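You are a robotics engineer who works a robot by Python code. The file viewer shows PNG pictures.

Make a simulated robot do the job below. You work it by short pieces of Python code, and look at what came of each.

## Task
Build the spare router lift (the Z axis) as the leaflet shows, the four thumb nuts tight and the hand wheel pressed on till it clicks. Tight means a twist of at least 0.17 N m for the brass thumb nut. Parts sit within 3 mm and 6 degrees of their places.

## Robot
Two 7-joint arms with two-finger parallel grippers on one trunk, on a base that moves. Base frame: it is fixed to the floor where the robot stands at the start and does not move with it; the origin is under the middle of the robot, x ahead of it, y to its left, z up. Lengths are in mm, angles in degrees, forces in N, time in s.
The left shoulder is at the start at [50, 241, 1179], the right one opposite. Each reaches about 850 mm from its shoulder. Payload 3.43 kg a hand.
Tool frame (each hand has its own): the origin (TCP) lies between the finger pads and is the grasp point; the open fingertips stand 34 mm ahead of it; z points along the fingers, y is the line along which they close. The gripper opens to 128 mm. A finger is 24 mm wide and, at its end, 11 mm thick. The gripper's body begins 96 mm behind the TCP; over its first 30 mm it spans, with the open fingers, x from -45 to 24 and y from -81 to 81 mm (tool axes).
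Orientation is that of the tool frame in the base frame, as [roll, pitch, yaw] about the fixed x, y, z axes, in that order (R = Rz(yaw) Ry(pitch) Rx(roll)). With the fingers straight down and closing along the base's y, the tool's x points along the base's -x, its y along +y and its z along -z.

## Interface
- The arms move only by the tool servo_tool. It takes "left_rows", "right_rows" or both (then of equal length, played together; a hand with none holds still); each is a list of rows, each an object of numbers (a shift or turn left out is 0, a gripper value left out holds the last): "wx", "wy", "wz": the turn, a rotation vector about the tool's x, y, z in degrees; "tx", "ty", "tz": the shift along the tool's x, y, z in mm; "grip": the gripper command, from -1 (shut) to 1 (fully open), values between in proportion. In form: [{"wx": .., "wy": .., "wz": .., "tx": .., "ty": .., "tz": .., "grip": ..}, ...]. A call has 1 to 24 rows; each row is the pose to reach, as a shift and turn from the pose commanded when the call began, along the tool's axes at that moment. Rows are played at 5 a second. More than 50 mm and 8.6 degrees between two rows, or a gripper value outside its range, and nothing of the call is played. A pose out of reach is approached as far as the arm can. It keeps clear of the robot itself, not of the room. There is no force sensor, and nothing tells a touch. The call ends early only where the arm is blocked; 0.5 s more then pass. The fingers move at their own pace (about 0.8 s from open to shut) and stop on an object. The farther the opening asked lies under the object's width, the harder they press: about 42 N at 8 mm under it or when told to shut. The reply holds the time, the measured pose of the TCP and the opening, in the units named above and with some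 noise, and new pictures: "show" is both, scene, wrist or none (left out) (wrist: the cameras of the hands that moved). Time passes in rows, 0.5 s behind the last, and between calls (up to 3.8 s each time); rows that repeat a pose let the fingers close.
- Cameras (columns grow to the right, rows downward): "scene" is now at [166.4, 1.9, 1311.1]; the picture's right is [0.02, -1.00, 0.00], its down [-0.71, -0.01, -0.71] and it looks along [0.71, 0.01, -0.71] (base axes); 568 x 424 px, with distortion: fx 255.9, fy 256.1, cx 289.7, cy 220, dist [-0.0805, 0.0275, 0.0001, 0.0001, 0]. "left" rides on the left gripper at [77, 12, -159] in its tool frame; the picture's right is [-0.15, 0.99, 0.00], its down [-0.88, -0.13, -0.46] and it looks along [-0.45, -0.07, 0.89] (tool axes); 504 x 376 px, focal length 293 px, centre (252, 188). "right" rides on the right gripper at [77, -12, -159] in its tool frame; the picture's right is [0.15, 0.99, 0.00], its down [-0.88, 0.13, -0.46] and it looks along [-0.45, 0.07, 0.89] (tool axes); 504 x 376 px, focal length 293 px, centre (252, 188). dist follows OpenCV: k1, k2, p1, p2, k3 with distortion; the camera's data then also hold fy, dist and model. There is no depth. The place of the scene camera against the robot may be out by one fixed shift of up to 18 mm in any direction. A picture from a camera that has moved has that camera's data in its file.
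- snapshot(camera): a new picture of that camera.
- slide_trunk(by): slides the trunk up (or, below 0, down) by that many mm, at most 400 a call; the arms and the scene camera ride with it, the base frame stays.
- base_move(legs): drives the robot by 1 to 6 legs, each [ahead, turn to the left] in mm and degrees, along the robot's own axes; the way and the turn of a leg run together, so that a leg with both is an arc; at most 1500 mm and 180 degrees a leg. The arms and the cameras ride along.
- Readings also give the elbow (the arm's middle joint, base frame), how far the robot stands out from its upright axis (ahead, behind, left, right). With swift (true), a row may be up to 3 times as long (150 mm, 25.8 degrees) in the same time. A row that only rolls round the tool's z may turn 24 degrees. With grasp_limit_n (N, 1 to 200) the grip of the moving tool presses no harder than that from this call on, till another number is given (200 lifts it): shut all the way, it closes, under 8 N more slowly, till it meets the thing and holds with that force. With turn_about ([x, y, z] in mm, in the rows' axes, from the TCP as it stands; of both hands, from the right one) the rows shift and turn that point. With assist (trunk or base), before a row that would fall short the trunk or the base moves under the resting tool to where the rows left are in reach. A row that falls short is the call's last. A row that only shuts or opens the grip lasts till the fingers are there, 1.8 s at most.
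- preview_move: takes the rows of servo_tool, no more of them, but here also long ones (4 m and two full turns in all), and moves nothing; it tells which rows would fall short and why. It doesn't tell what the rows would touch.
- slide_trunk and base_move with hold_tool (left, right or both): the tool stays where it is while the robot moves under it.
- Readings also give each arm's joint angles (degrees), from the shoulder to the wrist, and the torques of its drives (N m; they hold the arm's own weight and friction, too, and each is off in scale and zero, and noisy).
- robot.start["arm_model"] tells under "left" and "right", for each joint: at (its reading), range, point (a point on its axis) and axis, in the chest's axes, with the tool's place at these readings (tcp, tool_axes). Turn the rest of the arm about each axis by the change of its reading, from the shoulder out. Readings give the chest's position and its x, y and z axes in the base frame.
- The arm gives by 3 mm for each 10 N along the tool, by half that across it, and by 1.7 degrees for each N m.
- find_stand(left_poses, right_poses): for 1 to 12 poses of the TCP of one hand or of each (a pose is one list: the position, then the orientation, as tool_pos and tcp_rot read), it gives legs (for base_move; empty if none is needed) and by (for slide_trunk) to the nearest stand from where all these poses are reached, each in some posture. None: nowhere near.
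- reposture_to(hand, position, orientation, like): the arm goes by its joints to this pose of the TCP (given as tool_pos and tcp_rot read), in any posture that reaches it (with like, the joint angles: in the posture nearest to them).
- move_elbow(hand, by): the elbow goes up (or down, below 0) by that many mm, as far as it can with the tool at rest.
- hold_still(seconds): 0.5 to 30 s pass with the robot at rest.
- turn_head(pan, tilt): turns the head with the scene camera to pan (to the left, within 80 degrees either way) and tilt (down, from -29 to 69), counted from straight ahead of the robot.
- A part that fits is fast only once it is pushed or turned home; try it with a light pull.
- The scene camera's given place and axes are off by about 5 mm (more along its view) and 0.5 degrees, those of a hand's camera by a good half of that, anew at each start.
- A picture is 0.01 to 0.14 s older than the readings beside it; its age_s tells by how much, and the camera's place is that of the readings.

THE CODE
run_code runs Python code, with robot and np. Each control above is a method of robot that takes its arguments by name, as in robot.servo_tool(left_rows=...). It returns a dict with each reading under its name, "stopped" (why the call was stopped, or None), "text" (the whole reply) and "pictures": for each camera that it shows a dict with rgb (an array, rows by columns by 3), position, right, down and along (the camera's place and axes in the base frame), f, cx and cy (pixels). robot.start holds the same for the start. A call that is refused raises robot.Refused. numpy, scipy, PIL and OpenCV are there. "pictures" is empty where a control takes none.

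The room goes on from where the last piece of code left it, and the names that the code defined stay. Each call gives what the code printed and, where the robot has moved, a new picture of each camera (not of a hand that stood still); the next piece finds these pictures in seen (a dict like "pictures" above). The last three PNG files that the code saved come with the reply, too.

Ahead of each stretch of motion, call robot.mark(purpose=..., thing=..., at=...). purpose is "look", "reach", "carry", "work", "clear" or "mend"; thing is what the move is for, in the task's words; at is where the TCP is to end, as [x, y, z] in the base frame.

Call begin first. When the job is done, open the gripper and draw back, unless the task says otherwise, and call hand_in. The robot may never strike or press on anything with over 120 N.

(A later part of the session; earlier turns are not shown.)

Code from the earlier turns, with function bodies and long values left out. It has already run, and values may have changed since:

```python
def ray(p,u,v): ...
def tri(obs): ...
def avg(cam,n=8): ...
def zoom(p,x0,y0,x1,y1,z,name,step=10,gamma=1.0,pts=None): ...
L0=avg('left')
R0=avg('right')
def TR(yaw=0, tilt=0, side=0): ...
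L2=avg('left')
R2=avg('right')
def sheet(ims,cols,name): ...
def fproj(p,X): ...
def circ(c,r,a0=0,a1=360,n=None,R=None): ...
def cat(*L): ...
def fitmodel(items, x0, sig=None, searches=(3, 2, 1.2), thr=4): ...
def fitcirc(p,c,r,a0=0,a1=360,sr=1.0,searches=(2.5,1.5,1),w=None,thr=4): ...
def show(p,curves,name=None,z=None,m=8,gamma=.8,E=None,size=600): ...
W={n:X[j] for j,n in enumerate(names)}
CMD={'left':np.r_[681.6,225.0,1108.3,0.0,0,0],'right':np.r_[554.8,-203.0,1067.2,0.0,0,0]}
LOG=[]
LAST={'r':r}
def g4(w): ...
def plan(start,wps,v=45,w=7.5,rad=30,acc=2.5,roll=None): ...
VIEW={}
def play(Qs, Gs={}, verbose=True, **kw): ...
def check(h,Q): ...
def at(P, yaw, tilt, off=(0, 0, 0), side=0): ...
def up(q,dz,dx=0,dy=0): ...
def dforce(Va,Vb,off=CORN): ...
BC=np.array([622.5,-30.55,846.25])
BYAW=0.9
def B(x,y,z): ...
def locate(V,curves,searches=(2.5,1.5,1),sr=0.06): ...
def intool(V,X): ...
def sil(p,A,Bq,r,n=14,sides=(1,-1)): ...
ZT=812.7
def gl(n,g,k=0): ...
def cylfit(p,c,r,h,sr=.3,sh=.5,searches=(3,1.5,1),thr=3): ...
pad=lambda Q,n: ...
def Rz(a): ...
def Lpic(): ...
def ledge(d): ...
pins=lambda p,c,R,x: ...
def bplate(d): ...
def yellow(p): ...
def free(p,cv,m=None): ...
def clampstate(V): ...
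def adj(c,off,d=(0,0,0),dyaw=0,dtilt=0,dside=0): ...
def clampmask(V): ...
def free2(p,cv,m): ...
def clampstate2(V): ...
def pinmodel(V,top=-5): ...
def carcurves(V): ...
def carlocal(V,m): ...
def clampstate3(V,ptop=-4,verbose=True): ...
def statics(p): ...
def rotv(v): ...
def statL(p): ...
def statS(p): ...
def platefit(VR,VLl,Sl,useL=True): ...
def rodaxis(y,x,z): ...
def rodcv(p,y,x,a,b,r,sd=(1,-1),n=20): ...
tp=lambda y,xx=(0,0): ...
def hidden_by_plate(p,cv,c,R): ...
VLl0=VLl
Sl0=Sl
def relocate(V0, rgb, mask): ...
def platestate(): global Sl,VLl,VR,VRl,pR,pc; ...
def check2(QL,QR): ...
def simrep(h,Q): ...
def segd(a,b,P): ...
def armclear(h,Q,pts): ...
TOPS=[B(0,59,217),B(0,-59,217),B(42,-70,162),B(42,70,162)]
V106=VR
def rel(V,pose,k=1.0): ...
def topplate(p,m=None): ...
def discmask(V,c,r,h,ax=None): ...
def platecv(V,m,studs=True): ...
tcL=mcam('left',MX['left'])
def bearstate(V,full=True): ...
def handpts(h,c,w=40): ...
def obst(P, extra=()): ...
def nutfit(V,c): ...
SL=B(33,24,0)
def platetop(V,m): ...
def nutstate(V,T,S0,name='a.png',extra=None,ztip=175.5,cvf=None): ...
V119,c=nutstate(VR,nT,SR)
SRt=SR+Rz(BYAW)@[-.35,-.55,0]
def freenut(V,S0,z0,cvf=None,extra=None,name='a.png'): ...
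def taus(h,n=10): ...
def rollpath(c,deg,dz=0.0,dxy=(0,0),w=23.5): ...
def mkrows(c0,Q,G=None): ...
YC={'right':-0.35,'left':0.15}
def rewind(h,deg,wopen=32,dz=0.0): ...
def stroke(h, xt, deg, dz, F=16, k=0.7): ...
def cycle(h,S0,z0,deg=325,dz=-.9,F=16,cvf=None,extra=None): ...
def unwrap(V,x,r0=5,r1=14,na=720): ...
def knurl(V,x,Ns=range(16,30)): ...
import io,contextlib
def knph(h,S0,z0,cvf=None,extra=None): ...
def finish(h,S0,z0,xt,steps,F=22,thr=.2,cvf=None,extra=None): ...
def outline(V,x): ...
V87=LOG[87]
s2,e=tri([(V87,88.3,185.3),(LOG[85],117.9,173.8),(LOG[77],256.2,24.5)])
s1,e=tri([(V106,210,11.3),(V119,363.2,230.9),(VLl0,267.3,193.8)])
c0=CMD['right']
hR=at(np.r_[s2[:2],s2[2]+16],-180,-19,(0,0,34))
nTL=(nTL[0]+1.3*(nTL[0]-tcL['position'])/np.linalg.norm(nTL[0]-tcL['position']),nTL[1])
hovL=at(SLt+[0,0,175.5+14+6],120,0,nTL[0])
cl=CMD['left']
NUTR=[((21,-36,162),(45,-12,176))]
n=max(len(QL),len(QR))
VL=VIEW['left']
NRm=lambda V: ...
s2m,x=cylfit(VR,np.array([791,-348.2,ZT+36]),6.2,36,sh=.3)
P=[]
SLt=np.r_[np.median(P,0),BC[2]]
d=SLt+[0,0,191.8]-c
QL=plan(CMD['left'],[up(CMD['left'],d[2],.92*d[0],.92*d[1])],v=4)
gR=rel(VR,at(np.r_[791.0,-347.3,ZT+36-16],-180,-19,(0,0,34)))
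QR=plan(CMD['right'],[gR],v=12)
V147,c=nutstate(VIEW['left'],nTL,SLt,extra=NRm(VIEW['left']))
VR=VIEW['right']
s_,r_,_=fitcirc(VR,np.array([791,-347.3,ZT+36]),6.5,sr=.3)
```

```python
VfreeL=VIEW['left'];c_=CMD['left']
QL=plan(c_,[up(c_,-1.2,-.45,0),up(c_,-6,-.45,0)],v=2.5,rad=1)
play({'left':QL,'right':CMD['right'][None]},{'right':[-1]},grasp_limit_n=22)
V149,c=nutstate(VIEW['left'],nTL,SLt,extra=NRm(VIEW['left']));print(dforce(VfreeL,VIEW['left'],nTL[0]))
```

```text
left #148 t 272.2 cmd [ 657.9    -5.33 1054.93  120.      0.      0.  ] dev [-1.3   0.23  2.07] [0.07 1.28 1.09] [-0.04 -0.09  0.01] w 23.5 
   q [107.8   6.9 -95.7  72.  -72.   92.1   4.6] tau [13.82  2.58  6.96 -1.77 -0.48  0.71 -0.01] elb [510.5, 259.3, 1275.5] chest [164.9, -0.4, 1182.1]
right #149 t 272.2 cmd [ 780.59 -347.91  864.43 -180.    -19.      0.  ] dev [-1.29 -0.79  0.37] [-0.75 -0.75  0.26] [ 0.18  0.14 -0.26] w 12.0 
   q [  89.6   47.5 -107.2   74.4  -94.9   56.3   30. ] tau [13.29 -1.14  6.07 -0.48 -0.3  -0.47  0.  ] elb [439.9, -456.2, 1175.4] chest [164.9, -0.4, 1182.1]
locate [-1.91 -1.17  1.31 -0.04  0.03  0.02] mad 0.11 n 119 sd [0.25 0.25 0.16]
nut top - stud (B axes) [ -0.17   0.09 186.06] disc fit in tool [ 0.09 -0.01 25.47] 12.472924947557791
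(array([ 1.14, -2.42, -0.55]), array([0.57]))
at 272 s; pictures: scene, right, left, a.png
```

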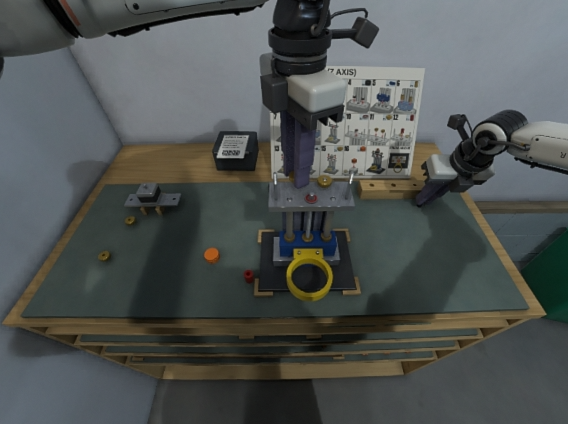

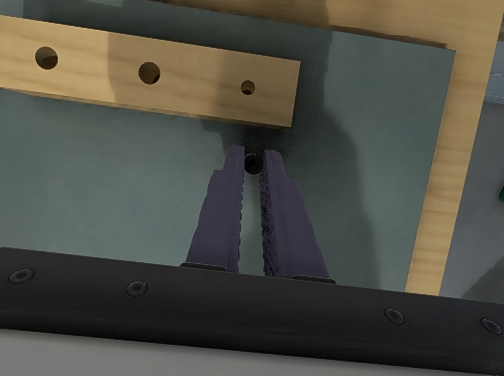

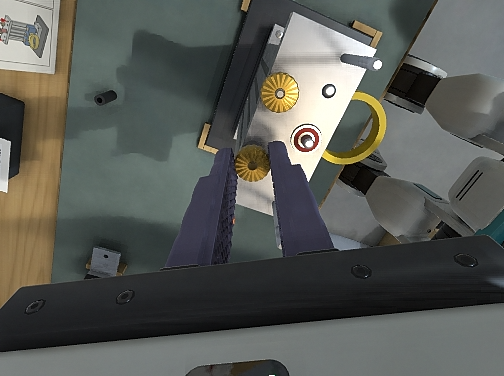

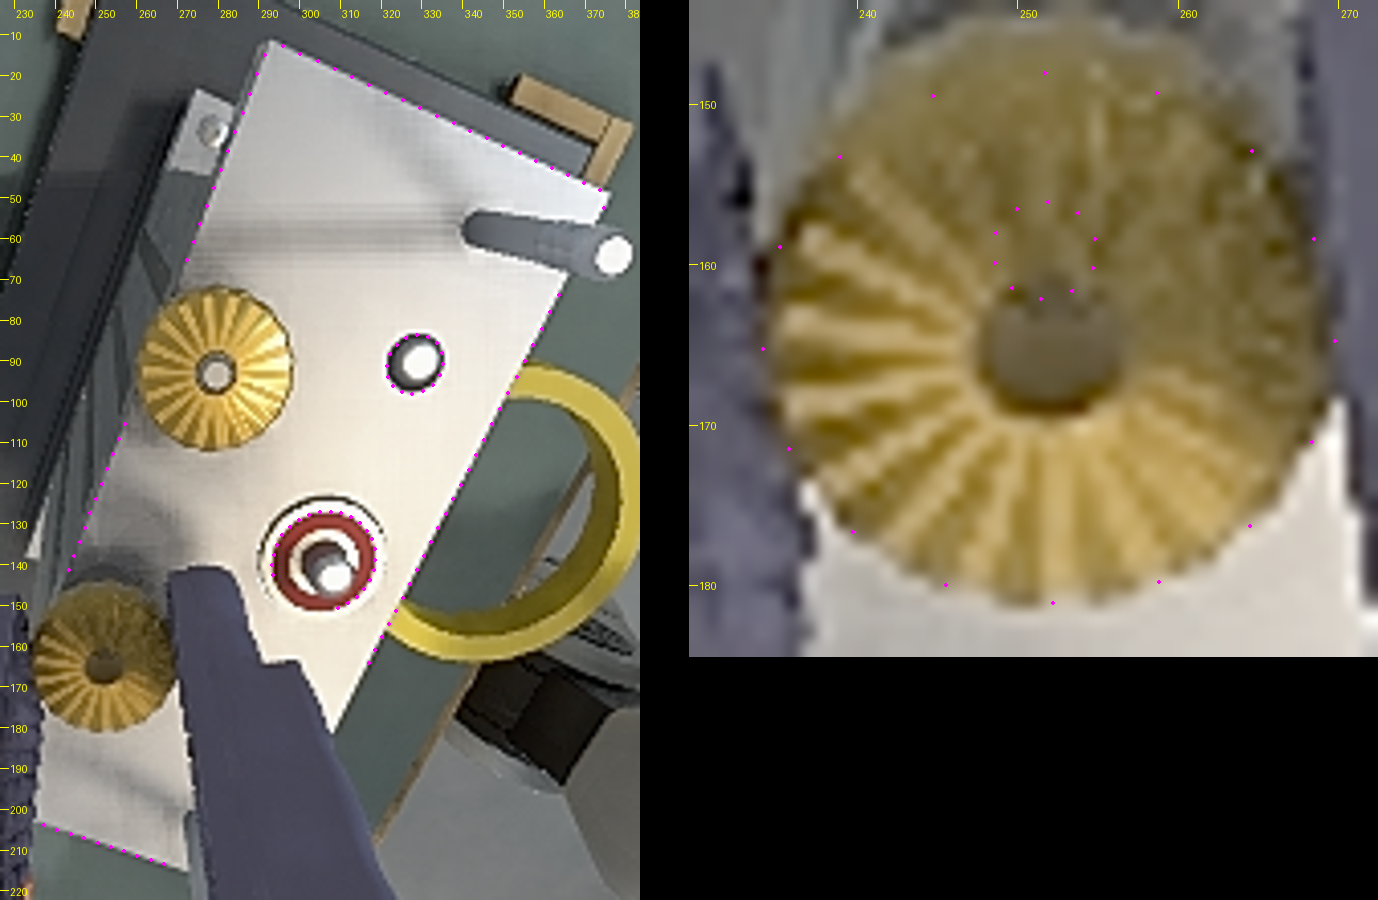

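```python
c_=CMD['left'];Q1=plan(c_,[up(c_,-6.2,.2,-.5)],v=3);Q2=rollpath(Q1[-1],-167,-.9)
Q=np.vstack([Q1,Q2]);assert check('left',Q)
robot.mark(purpose='work',thing='thumb nut',at=list(Q[-1][:3]))
play({'left':Q})
UW=[];Vl,x,ph=knph('left',SLt,180,extra=NRm(VIEW['left']));print(intool(Vl,x),(x-SLt))
```

```text
left #150 t 275.4 cmd [ 658.1    -5.83 1047.83  -47.      0.      0.  ] dev [-1.3  -0.67  1.67] [-1.53 -1.17  0.8 ] [-0.25  0.01 -0.24] w 23.5 
   q [ 100.9    6.9  -86.2   72.1  -81.    98.1 -161.1] tau [13.37  2.3   7.56 -0.77 -0.63  0.59 -0.1 ] elb [517.1, 255.9, 1240.1] chest [164.4, 0.6, 1179.6]
   z 179.58 phase 13.0 tau7 -0.1 lag -0.25 w 23.5
[-0.08  0.06 25.44] [ -0.48  -0.35 179.58]
at 275 s; pictures: scene, left, c.png
```

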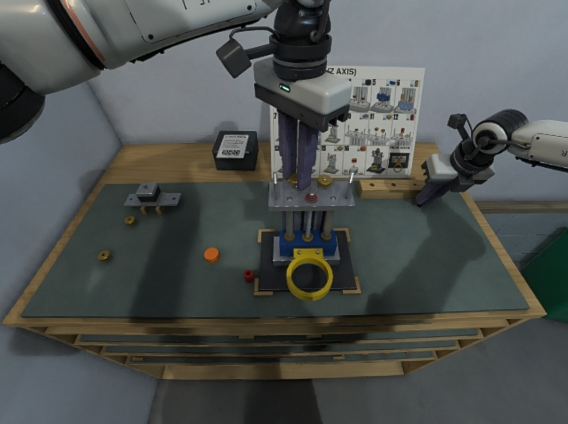

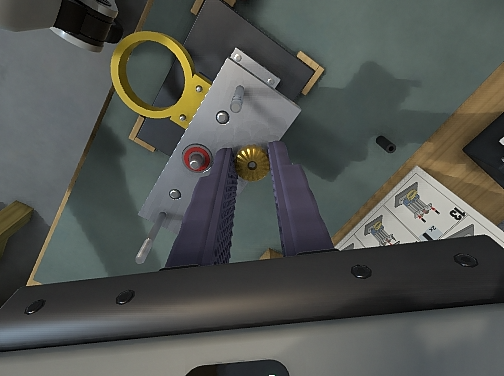

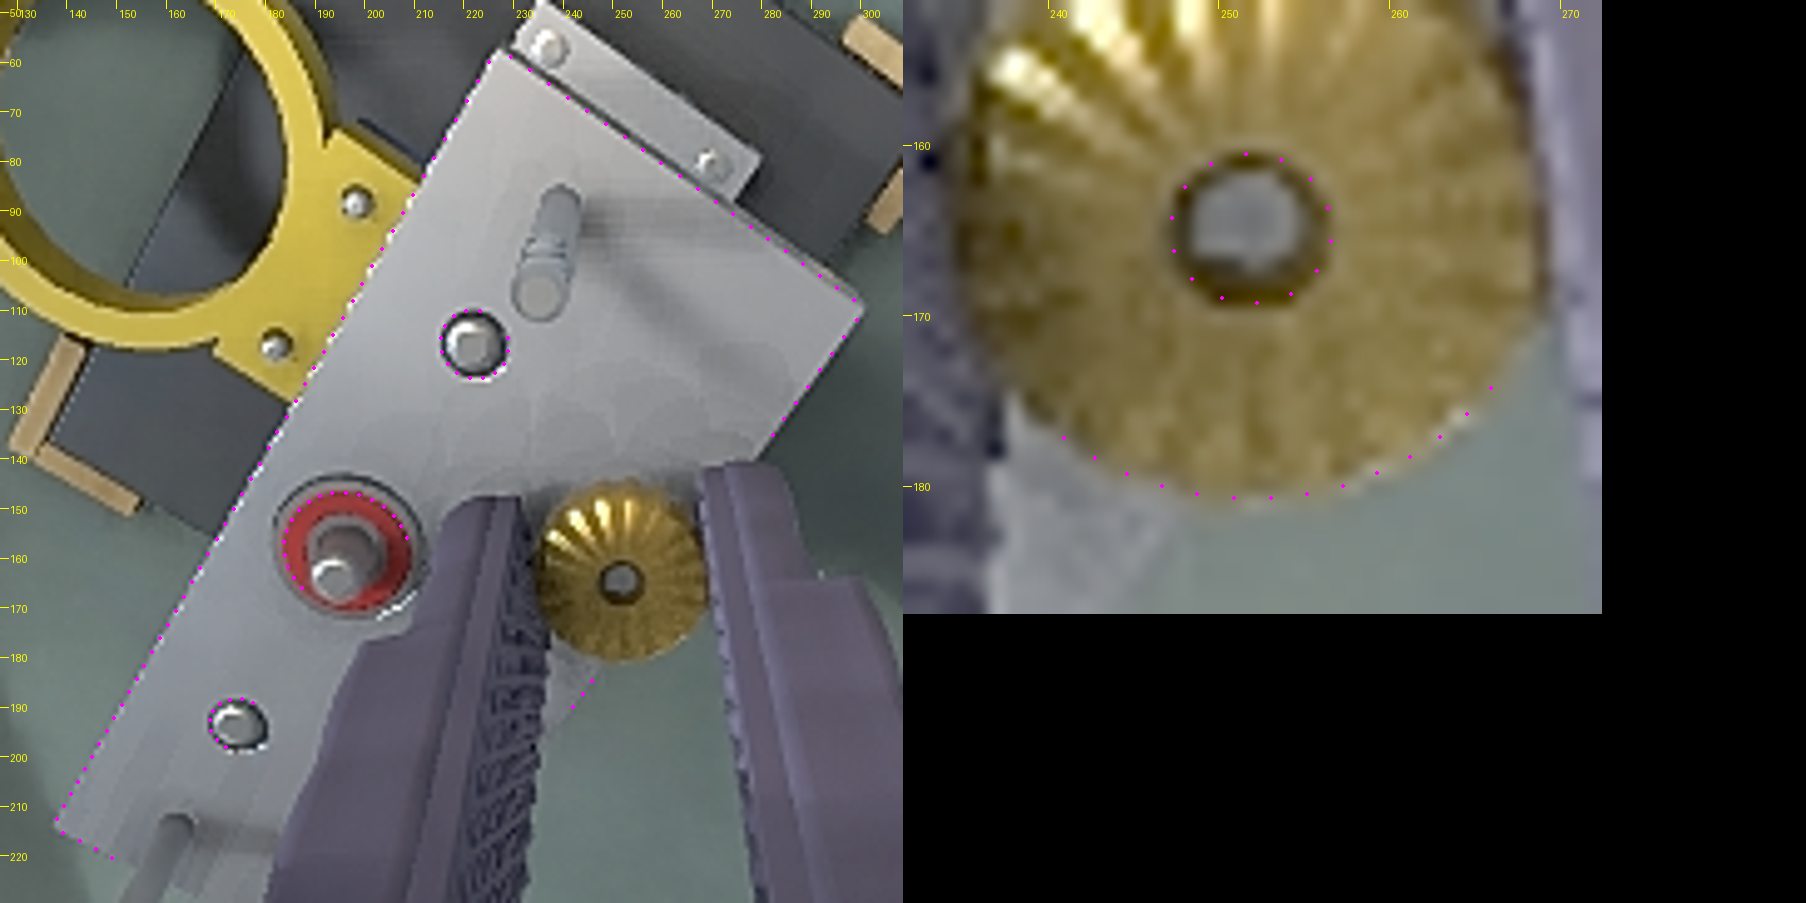

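```python
SLt=SLt+[-.4,-.3,0]
ZN={'right':24,'left':25.3}
def stroke(h,xt,deg,dz,F=22,k=.7):
    c=CMD[h];e=np.array([xt[0],xt[1]-YC[h],0.]);dz0=np.clip(ZN[h]-xt[2],-1.5,1.5);dz0=dz0 if abs(dz0)>1.3 else 0
    rows=[]
    if np.linalg.norm(e)>.6 or dz0:
        c=c.copy();c[:3]+=k*(TR(*c[3:])@e);c[2]+=dz0*.6;rows=[c]
    Q=np.vstack(rows+[c[None],rollpath(c,-deg,dz)])
    play({h:Q},{h:gl(len(Q),-1,len(rows))},grasp_limit_n=F,verbose=False)
def rewind(h,deg,wopen=32,dz=0.0):
    c=CMD[h];Q=np.vstack([c[None],rollpath(c,deg,dz)]);play({h:Q},{h:gl(len(Q),g4(wopen),0)},grasp_limit_n=200,verbose=False)
def runstroke(h,S0,z0,ex=lambda V:None,cvf=None,deg=315,wopen=32):
    rewind(h,deg,wopen);Vl,x,ph=knph(h,S0,z0,cvf,ex(VIEW[h]));xt=intool(Vl,x);print('   in tool',xt,'q7',VIEW[h]['q'][6],'elb',LAST['r'][h+'_elbow'])
    stroke(h,xt,deg,-deg/360);Vl,x,ph=knph(h,S0,z0-deg/360,cvf,ex(VIEW[h]));return x[2]-BC[2],ph
assert check('left',rollpath(CMD['left'],315))
z=179.6
for k in range(3):
    zz,ph=runstroke('left',SLt,z,NRm);z-=.875
    if VIEW['left']['tau'][6]>.2: break
```

```text
z 180.42 phase 7.9 tau7 -0.13 lag 0.18 w 31.5
   in tool [-1.07 -0.49 23.89] q7 148.0 elb [491.8, 248.6, 1316.4]
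   z 178.61 phase 17.3 tau7 -0.12 lag -0.2 w 23.5
   z 179.55 phase 11.6 tau7 -0.08 lag 0.17 w 31.7
   in tool [-0.21 -0.67 23.81] q7 148.9 elb [496.7, 247.1, 1315.2]
   z 177.84 phase 4.4 tau7 -0.1 lag 0.03 w 23.7
   z 178.01 phase 17.3 tau7 0.02 lag 0.07 w 31.8
   in tool [-0.42  0.66 25.54] q7 148.3 elb [497.0, 245.3, 1312.5]
   z 176.37 phase 8.8 tau7 -0.09 lag -0.04 w 23.6
at 301 s; pictures: scene, c.png
```

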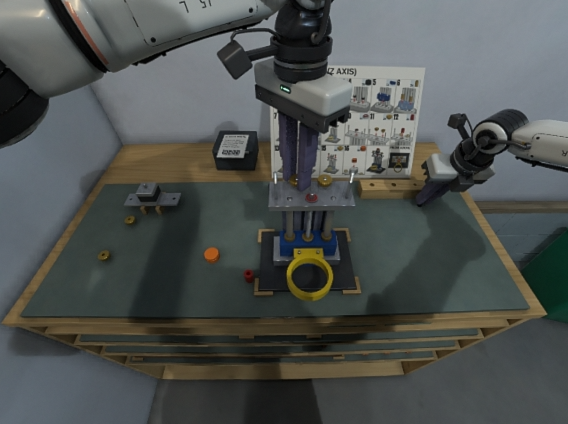

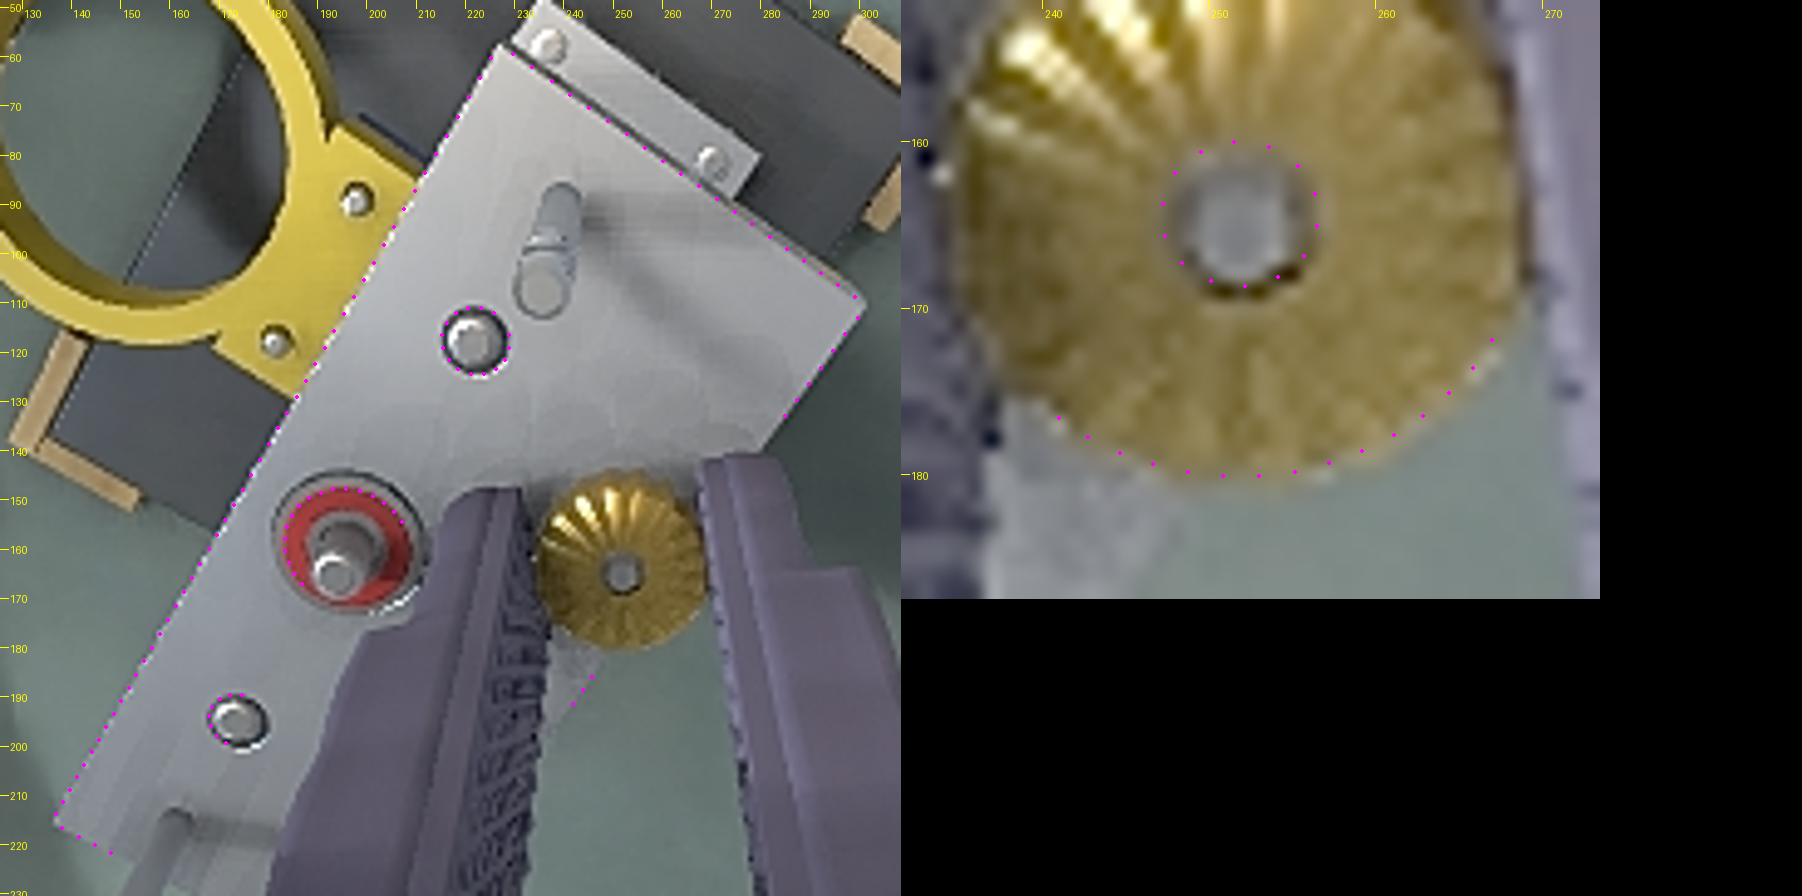

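```python
zz,ph=runstroke('left',SLt,176.6,NRm)
def finish(h,S0,z0,steps,ex=lambda V:None,cvf=None,F=22,deg=315,wopen=32,thr=.2):
    rewind(h,deg,wopen);Vl,x,ph=knph(h,S0,z0,cvf,ex(VIEW[h]));xt=intool(Vl,x);print('   in tool',xt)
    for k,dg in enumerate(steps):
        if k==0: stroke(h,xt,dg,-dg/450,F)
        else: play({h:rollpath(CMD[h],-dg,-dg/450)},verbose=False)
        w0=VIEW[h]['w'];print(CMD[h][3],end='');Vl,x,ph=knph(h,S0,z0,cvf,ex(VIEW[h]))
        if k==0: wref=w0
        if VIEW[h]['tau'][6]-T7[h]>thr or abs(w0-wref)>.7: return True
    return False
T7={'left':-.07,'right':0}
if VIEW['left']['tau'][6]<.12 and VIEW['left']['w']>23.1: print(finish('left',SLt,176,[81,81,81,72],NRm))
```

```text
z 177.34 phase 3.5 tau7 -0.03 lag 0.2 w 31.5
   in tool [ 0.55  0.1  24.17] q7 149.3 elb [496.5, 245.5, 1311.1]
   z 175.25 phase 14.0 tau7 -0.12 lag -0.2 w 23.4
   z 176.85 phase 8.3 tau7 -0.09 lag 0.16 w 31.6
   in tool [ 0.96 -0.2  24.9 ]
187.0   z 176.5 phase 7.7 tau7 -0.22 lag 0.09 w 23.4
106.0   z 175.78 phase 15.9 tau7 -0.17 lag 0.28 w 23.1
25.0   z 176.13 phase 17.6 tau7 -0.14 lag -0.09 w 22.2
True
at 319 s; pictures: scene, left, c.png
```

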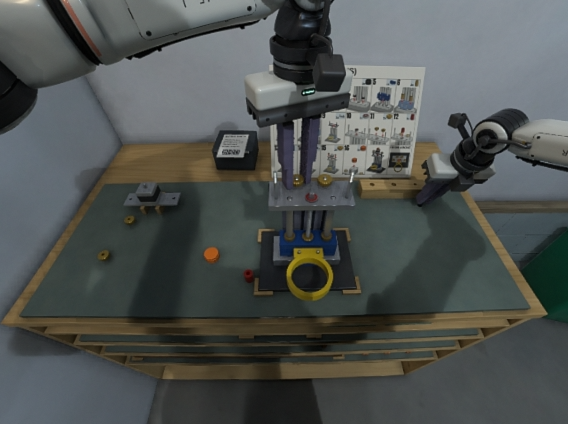

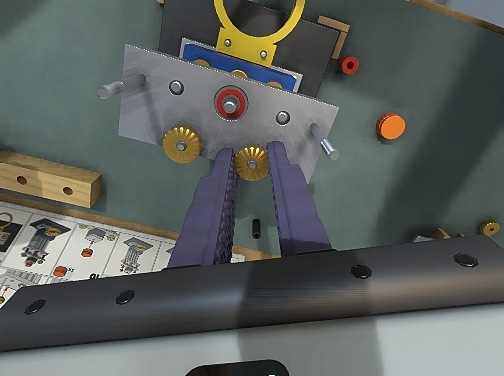

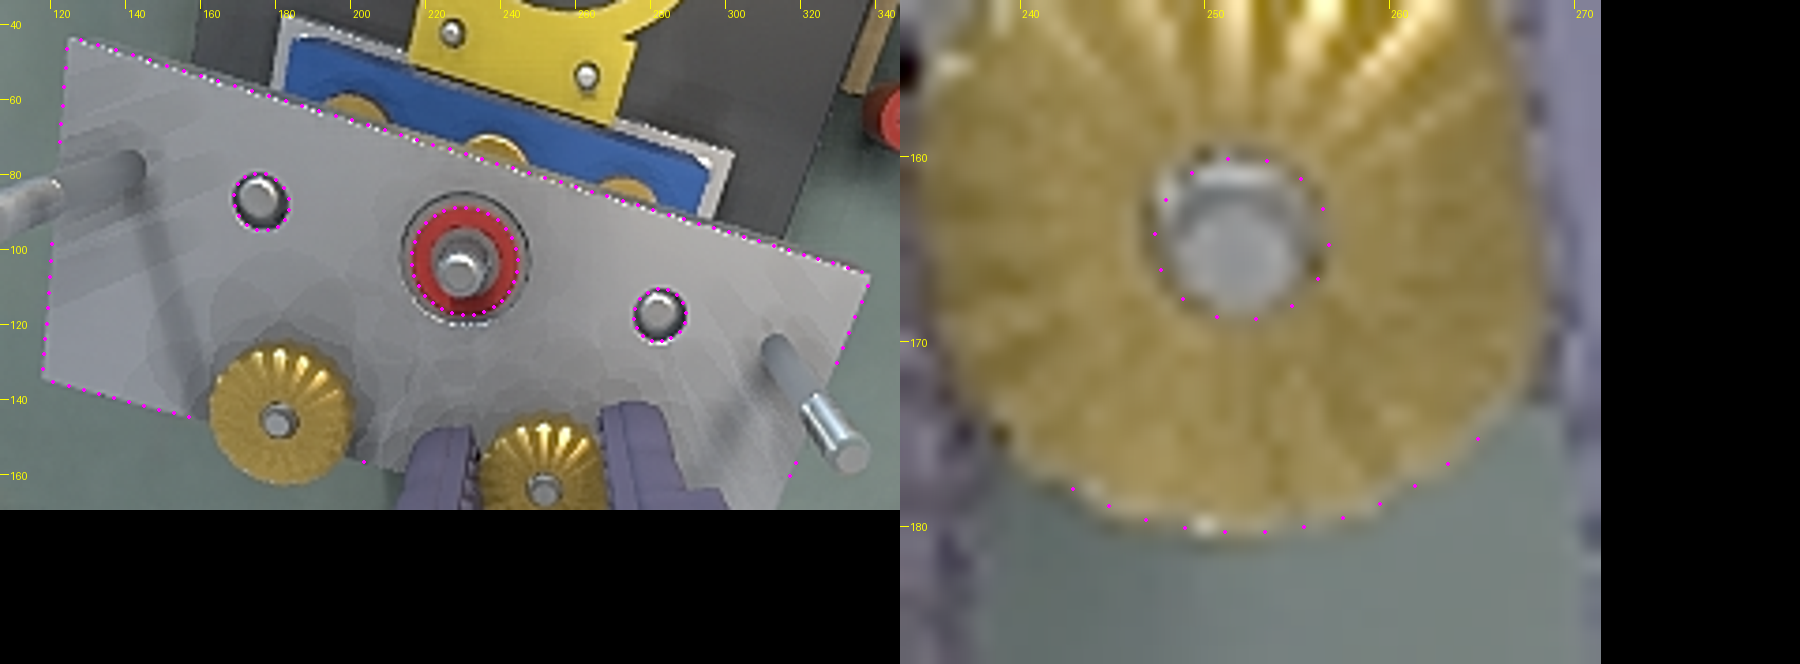

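```python
def snug(h,S0,z0,ex=lambda V:None,cvf=None,n=6,step=7,thr=.24):
    ph0=None
    for k in range(n):
        c=CMD[h];play({h:np.array([c+[0,0,0,-step/2,0,0],c+[0,0,0,-step,0,0]])},verbose=False)
        print(CMD[h][3],end='');Vl,x,ph=knph(h,S0,z0,cvf,ex(VIEW[h]))
        if VIEW[h]['tau'][6]-T7[h]>thr: return True
    return False
print(snug('left',SLt,176,NRm,n=3))
```

```text
18.0   z 176.16 phase 14.4 tau7 -0.48 lag 0.87 w 22.3
11.0   z 176.32 phase 13.6 tau7 -0.45 lag 0.62 w 22.9
4.0   z 176.55 phase 12.2 tau7 -0.32 lag 0.37 w 23.3
False
at 322 s; pictures: scene, left, c.png
```

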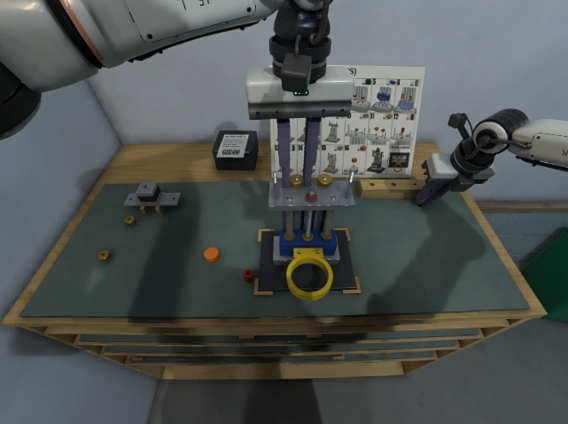

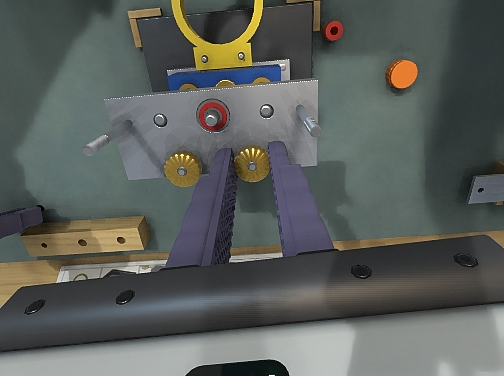

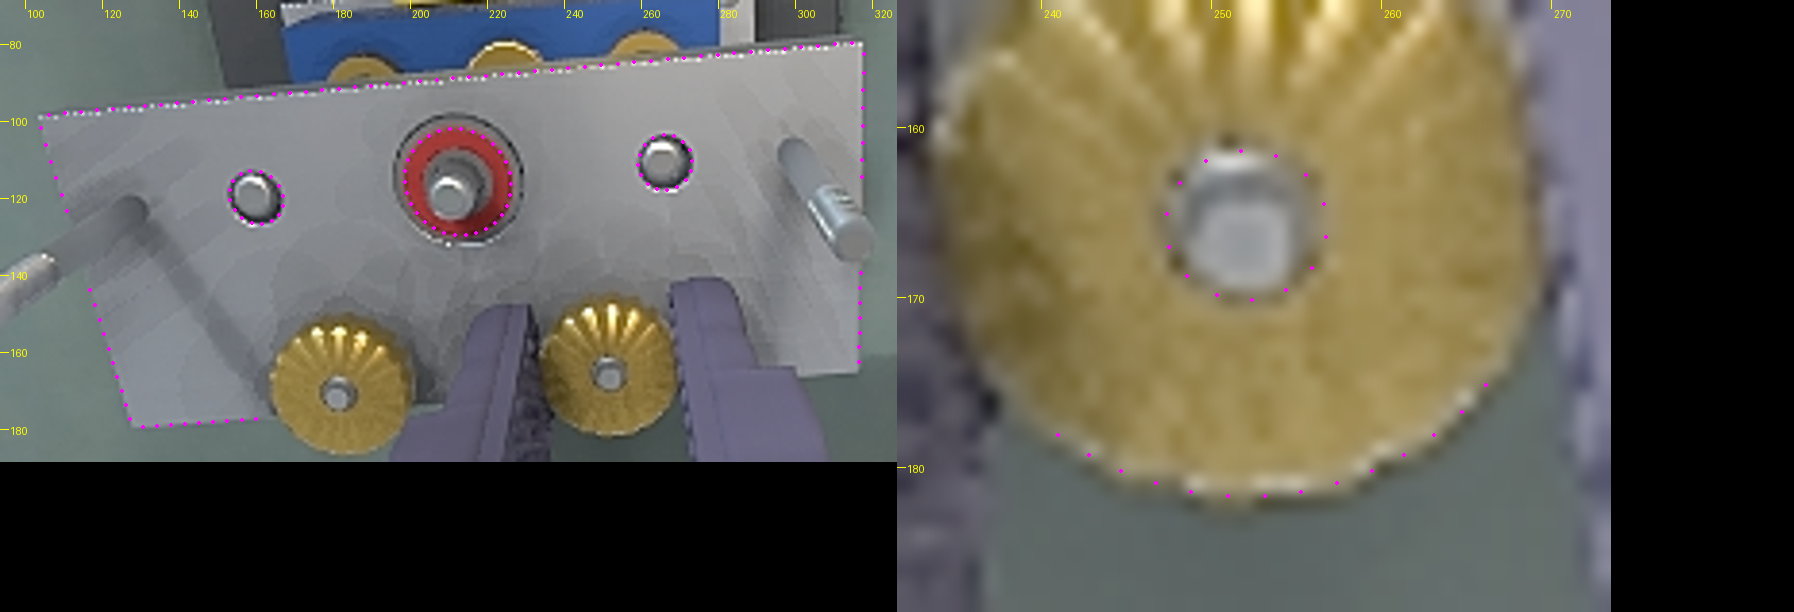

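```python
T7={'left':-.07,'right':0};SG={'left':-1,'right':1}
cp=W['coup'];ims=[]
for k in (99,103,117,120,119,len(LOG)-1):
    V=LOG[k];ims.append(show(V,[circ(cp,9.5,n=8)],size=480,m=12,gamma=.6))
sheet(ims,3,'a.png')
for k in (117,120): print(fitcirc(LOG[k],cylfit(LOG[k],cp,9.5,25)[0],4,sr=1)[:2])
best=[]
for k,V in enumerate(LOG):
    P=np.array([[935,-150,930.]]);d=(P[0]-V['position'])@V['along']
    if d>0:
        uv=fproj(V,P)[0]
        if 20<uv[0]<484 and 20<uv[1]<240: best.append((round(np.linalg.norm(P[0]-V['position'])),k,uv.round()))
print(sorted(best,key=lambda a:a[0])[:8])
```

```text
cyl [578.    89.94   9.31  25.74] 0.11 52
(array([578.21,  89.89, 837.48]), np.float64(4.162314201689328))
cyl [576.55  89.63   9.36  25.63] 0.09 51
(array([576.79,  89.6 , 837.48]), np.float64(4.2443490938594755))
[(292, 9, array([308., 234.])), (314, 16, array([367., 238.])), (315, 15, array([369., 237.])), (325, 8, array([303., 208.])), (358, 78, array([414., 226.])), (379, 77, array([405., 215.])), (500, 39, array([180., 230.])), (503, 38, array([181., 231.]))]
at 322 s; pictures: a.png
```

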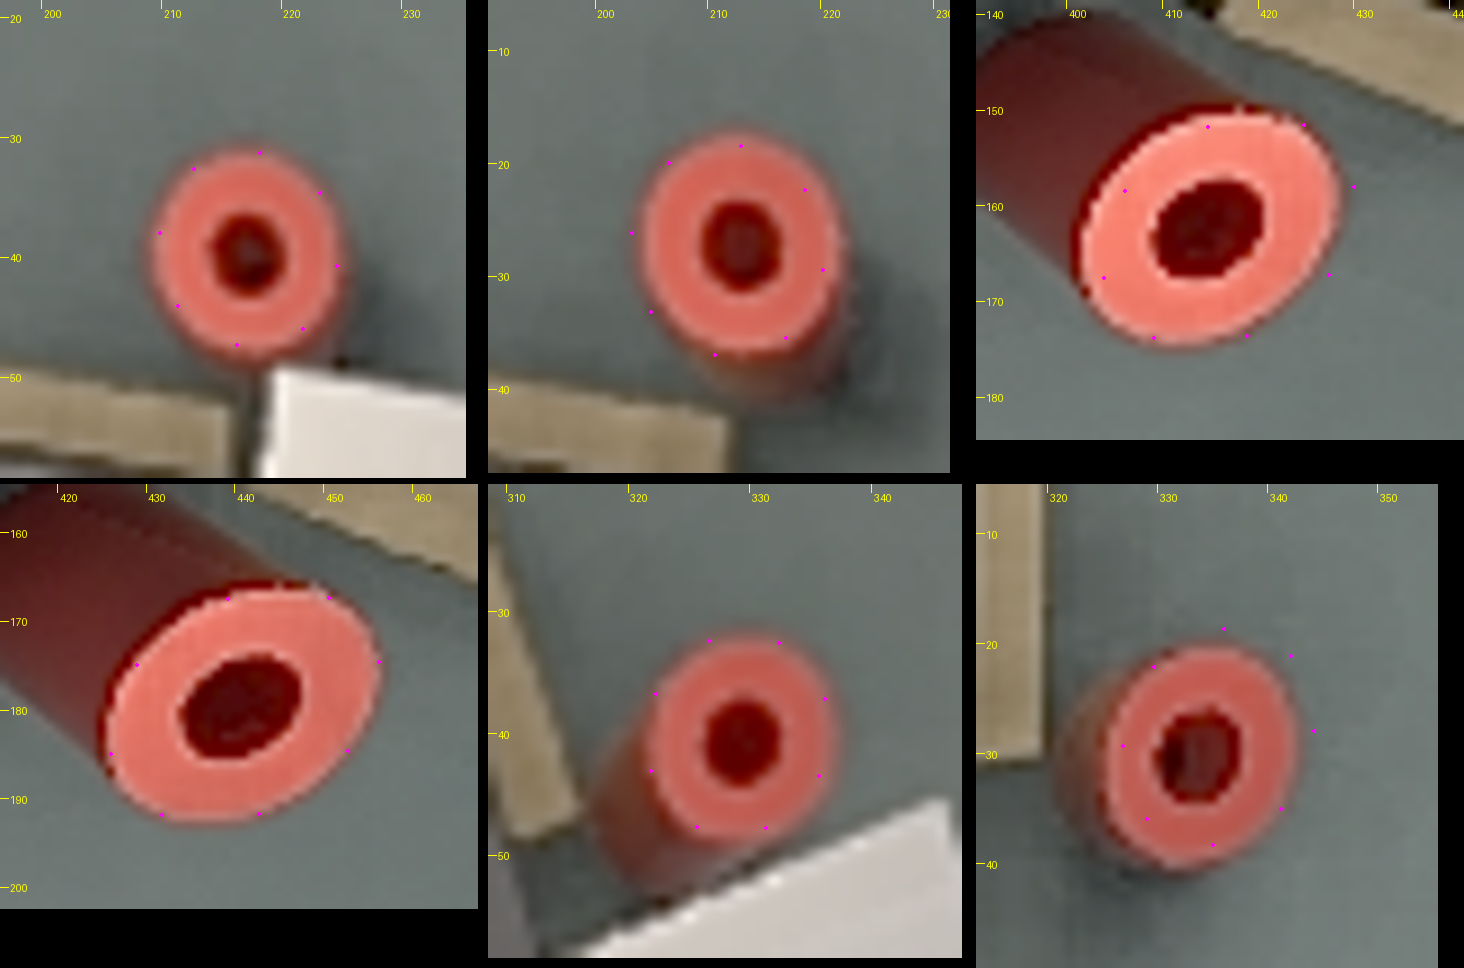

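```python
S=avg('scene',8)
a=zoom(LOG[77],300,130,504,300,5,None,0,.8);b=zoom(LOG[8],180,120,400,280,4.5,None,0,.8)
sheet([a,b],2,'a.png');zoom(S,365,105,430,150,16,'b.png',0,.9)
```

```text
at 322 s; pictures: b.png
```

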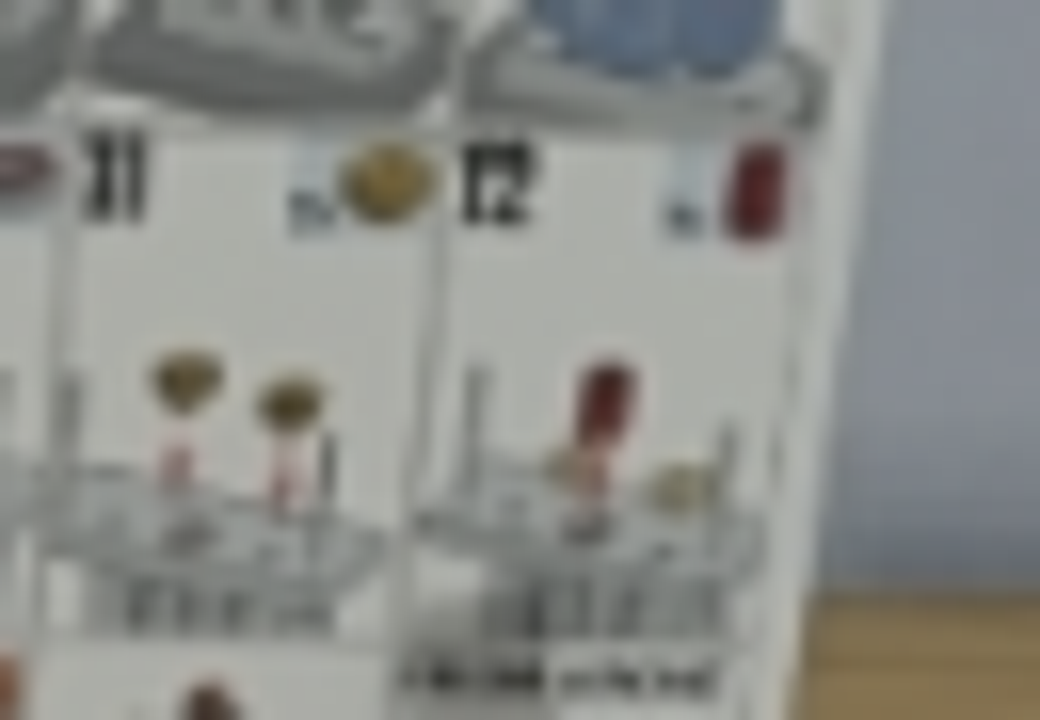

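```python
r=ray(Sl0,411,122);o=Sl0['position'];P12=o+r*(962-o[0])/r[0];print(P12)
best=[]
for k,V in list(enumerate(LOG))+[('L2',L2),('R2',R2),('L0',L0),('R0',R0)]:
    d=(P12-V['position'])@V['along']
    if d>0:
        uv=fproj(V,P12[None])[0]
        if 10<uv[0]<494 and 10<uv[1]<262: best.append((round(np.linalg.norm(P12-V['position'])),k,uv.round(),V))
best.sort(key=lambda a:a[0]);print([b[:3] for b in best[:8]])
ims=[zoom(b[3],b[2][0]-60,b[2][1]-50,b[2][0]+60,b[2][1]+50,6,None,0,.8) for b in best[:4]]
if ims: sheet(ims,2,'a.png')
```

```text
[ 962.   -325.5   957.39]
[(291, 16, array([183., 257.])), (292, 15, array([185., 255.])), (304, 78, array([246., 241.])), (305, 9, array([118., 253.])), (325, 77, array([249., 230.])), (333, 8, array([134., 224.])), (566, 39, array([ 68., 239.])), (569, 38, array([ 70., 240.]))]
at 322 s; pictures: a.png
```

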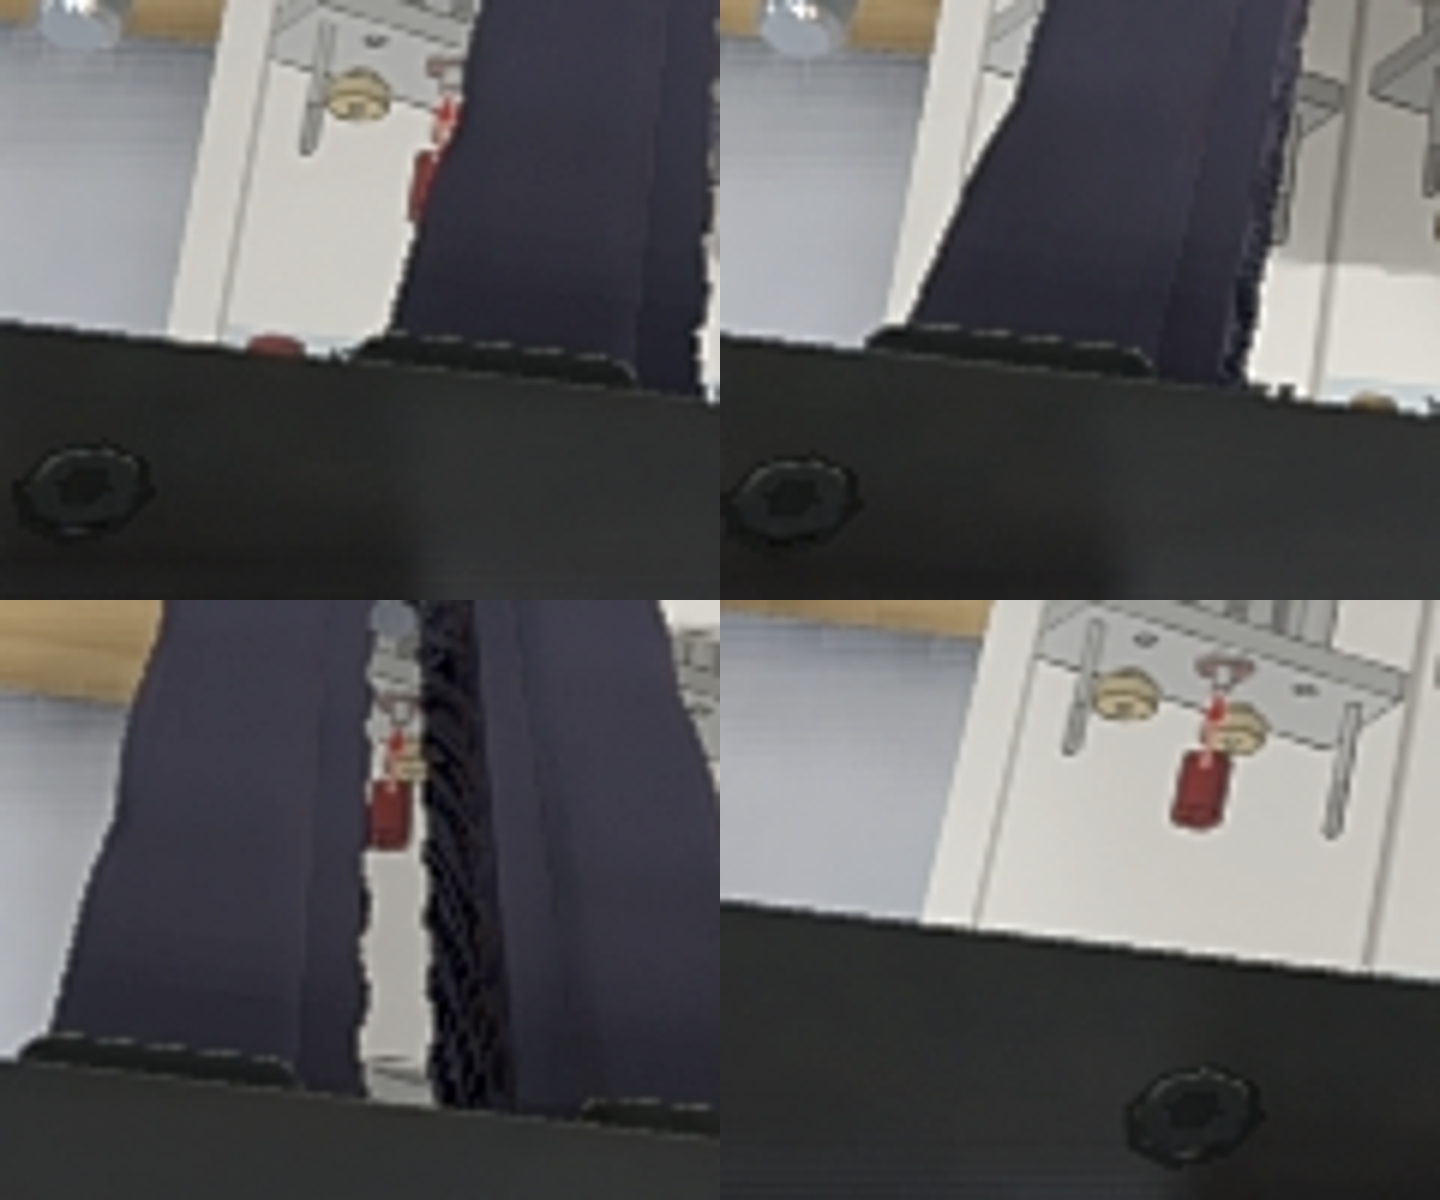

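```python
cp=np.array([576.8,89.7,ZT+25]);c0=CMD['left']
NUTS=[((21,-36,162),(45,-12,176)),((21,12,162),(45,36,176))]
for yw in (80,90,100,110,120):
    print(yw,[round(obst(handpts('left',at(cp+[0,0,dz],yw,-19,(0,0,34)),30))) for dz in(-10,15,40,80,120,160,200)])
hL=at(cp+[0,0,16],100,-19,(0,0,34))
QL=plan(c0,[up(c0,85),at(np.r_[578,108,1085],70,-15,(0,0,34)),at(np.r_[572,100,960],100,-19,(0,0,34)),hL],rad=[30,60,40],w=8)
print(len(QL),check('left',QL),[round(obst(handpts('left',q,32))) for q in QL],armclear('left',QL,TOPS));simrep('left',QL)
```

```text
80 [35, 42, 46, 49, 42, 35, 47]
90 [31, 37, 41, 53, 48, 39, 50]
100 [30, 34, 39, 57, 55, 43, 55]
110 [31, 33, 38, 60, 58, 46, 57]
120 [34, 35, 40, 58, 58, 48, 59]
19 True [12, 19, 29, 32, 31, 31, 29, 28, 34, 43, 51, 57, 61, 52, 57, 65, 47, 35, 34] [218. 240. 272. 282. 285. 289. 293. 298. 302. 306. 306. 299. 282. 259. 235. 207. 182. 169. 166.]
left q end [  87.   45. -100.  115.  -94.   61.  -10.] qmin [  87.    5. -100.   65.  -94.   61. -111.] qmax [109.  48. -83. 118. -63. 106. -10.] err 0.0 elbow end [ 445.  448. 1163.] max|y| 458.0
at 322 s; pictures: scene
```

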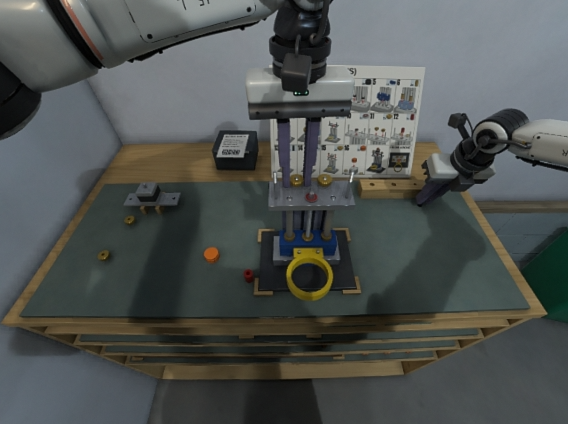

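```python
robot.mark(purpose='clear',thing='thumb nut',at=list(up(c0,85)[:3]))
robot.servo_tool(left_rows=[{'grip':g4(31)}],grasp_limit_n=200)
robot.mark(purpose='reach',thing='red coupling',at=list(hL[:3]))
play({'left':QL})
VL=VIEW['left'];c_,r_,_=fitcirc(VL,cp,9.5,sr=.3);h_,rh,_=fitcirc(VL,c_,4.2,sr=.3);print(c_,r_,h_,rh)
show(VL,[circ(c_,9.5,n=8)],'a.png',size=700,m=14,gamma=.45)
```

```text
left #166 t 326.7 cmd [574.88 100.6  885.85 100.   -19.     0.  ] dev [-0.78 -0.4  -0.95] [0.26 0.33 0.62] [-0.03 -0.16 -0.09] w 31.5 
   q [  91.    45.1 -105.1  115.7  -92.4   57.8  -10.1] tau [10.72  0.67  9.64  0.38 -0.11 -0.49  0.01] elb [447.5, 447.0, 1179.0] chest [164.8, -0.2, 1180.4]
[577.6   89.22 837.7 ] 9.487980071816555 [576.96  88.65 837.7 ] 3.5512065156953847
at 327 s; pictures: scene, left, a.png
```

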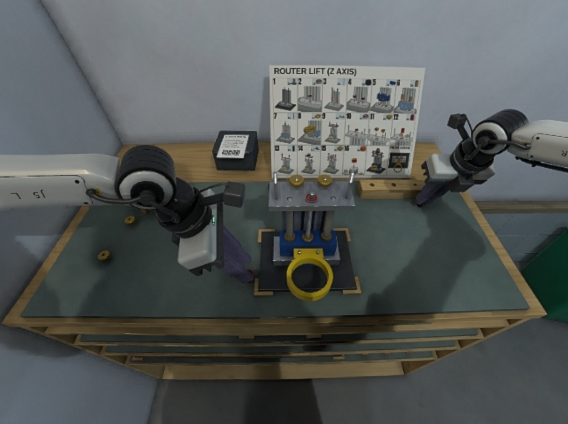

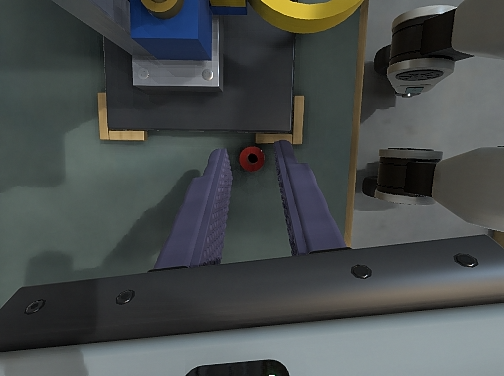

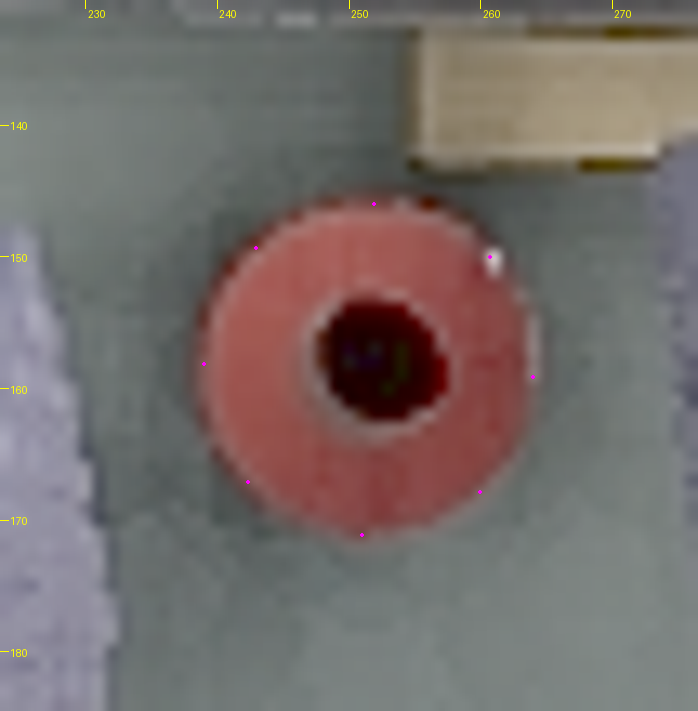

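```python
g=rel(VL,at(np.r_[577.5,89.2,ZT+25-11],100,-19,(0,0,34)))
Q=plan(CMD['left'],[g],v=12);Q=np.vstack([Q,Q[-1:],Q[-1:]])
play({'left':Q},{'left':gl(len(Q),-1,len(Q)-1)},grasp_limit_n=22)
VL=VIEW['left'];c_,r_,_=fitcirc(VL,c_,9.5,sr=.3);print(c_,r_,intool(VL,c_))
cT=(intool(VL,c_),VL['R'].T@np.array([0,0,1.]));Vc0=VL
show(VL,[circ(c_,9.5,n=8)],'a.png',size=600,m=14,gamma=.45)
c0=CMD['left'];hov=at(B(0,0,174+25+8),165,-19,cT[0])
QL=plan(c0,[up(c0,130,-4,8),at(np.r_[580,90,1120],120,-19,cT[0]),up(hov,55,-3,4),hov],rad=[40,60,30],w=8)
print(len(QL),check('left',QL),[round(obst(np.vstack([handpts('left',q,19),q[:3]+TR(*q[3:])@cT[0]+circ([0,0,-25],9.5,n=8)[0]]),NUTS)) for q in QL]);simrep('left',QL)
```

```text
left #167 t 329.1 cmd [575.84 100.14 859.01 100.   -19.     0.  ] dev [-1.74 -0.14 -0.41] [-0.53  0.25 -0.17] [ 0.01 -0.23 -0.13] w 17.5 
   q [  87.9   44.3 -106.4  114.3  -95.7   55.5   -9.9] tau [10.73  0.63  9.23  0.44  0.04 -0.41 -0.03] elb [448.0, 446.0, 1167.3] chest [164.8, -0.2, 1180.3]
[576.63  89.45 837.7 ] 9.445052230418595 [ 3.38  0.02 23.44]
16 True [33, 35, 56, 64, 52, 53, 61, 55, 45, 33, 26, 26, 34, 31, 21, 16]
left q end [ 121.   12. -102.   99.  -78.   74.   71.] qmin [  89.   12. -106.   97.  -94.   57.  -11.] qmax [125.  47. -90. 118. -68.  80.  71.] err 0.0 elbow end [ 479.  285. 1334.] max|y| 456.0
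at 329 s; pictures: scene, left, a.png
```

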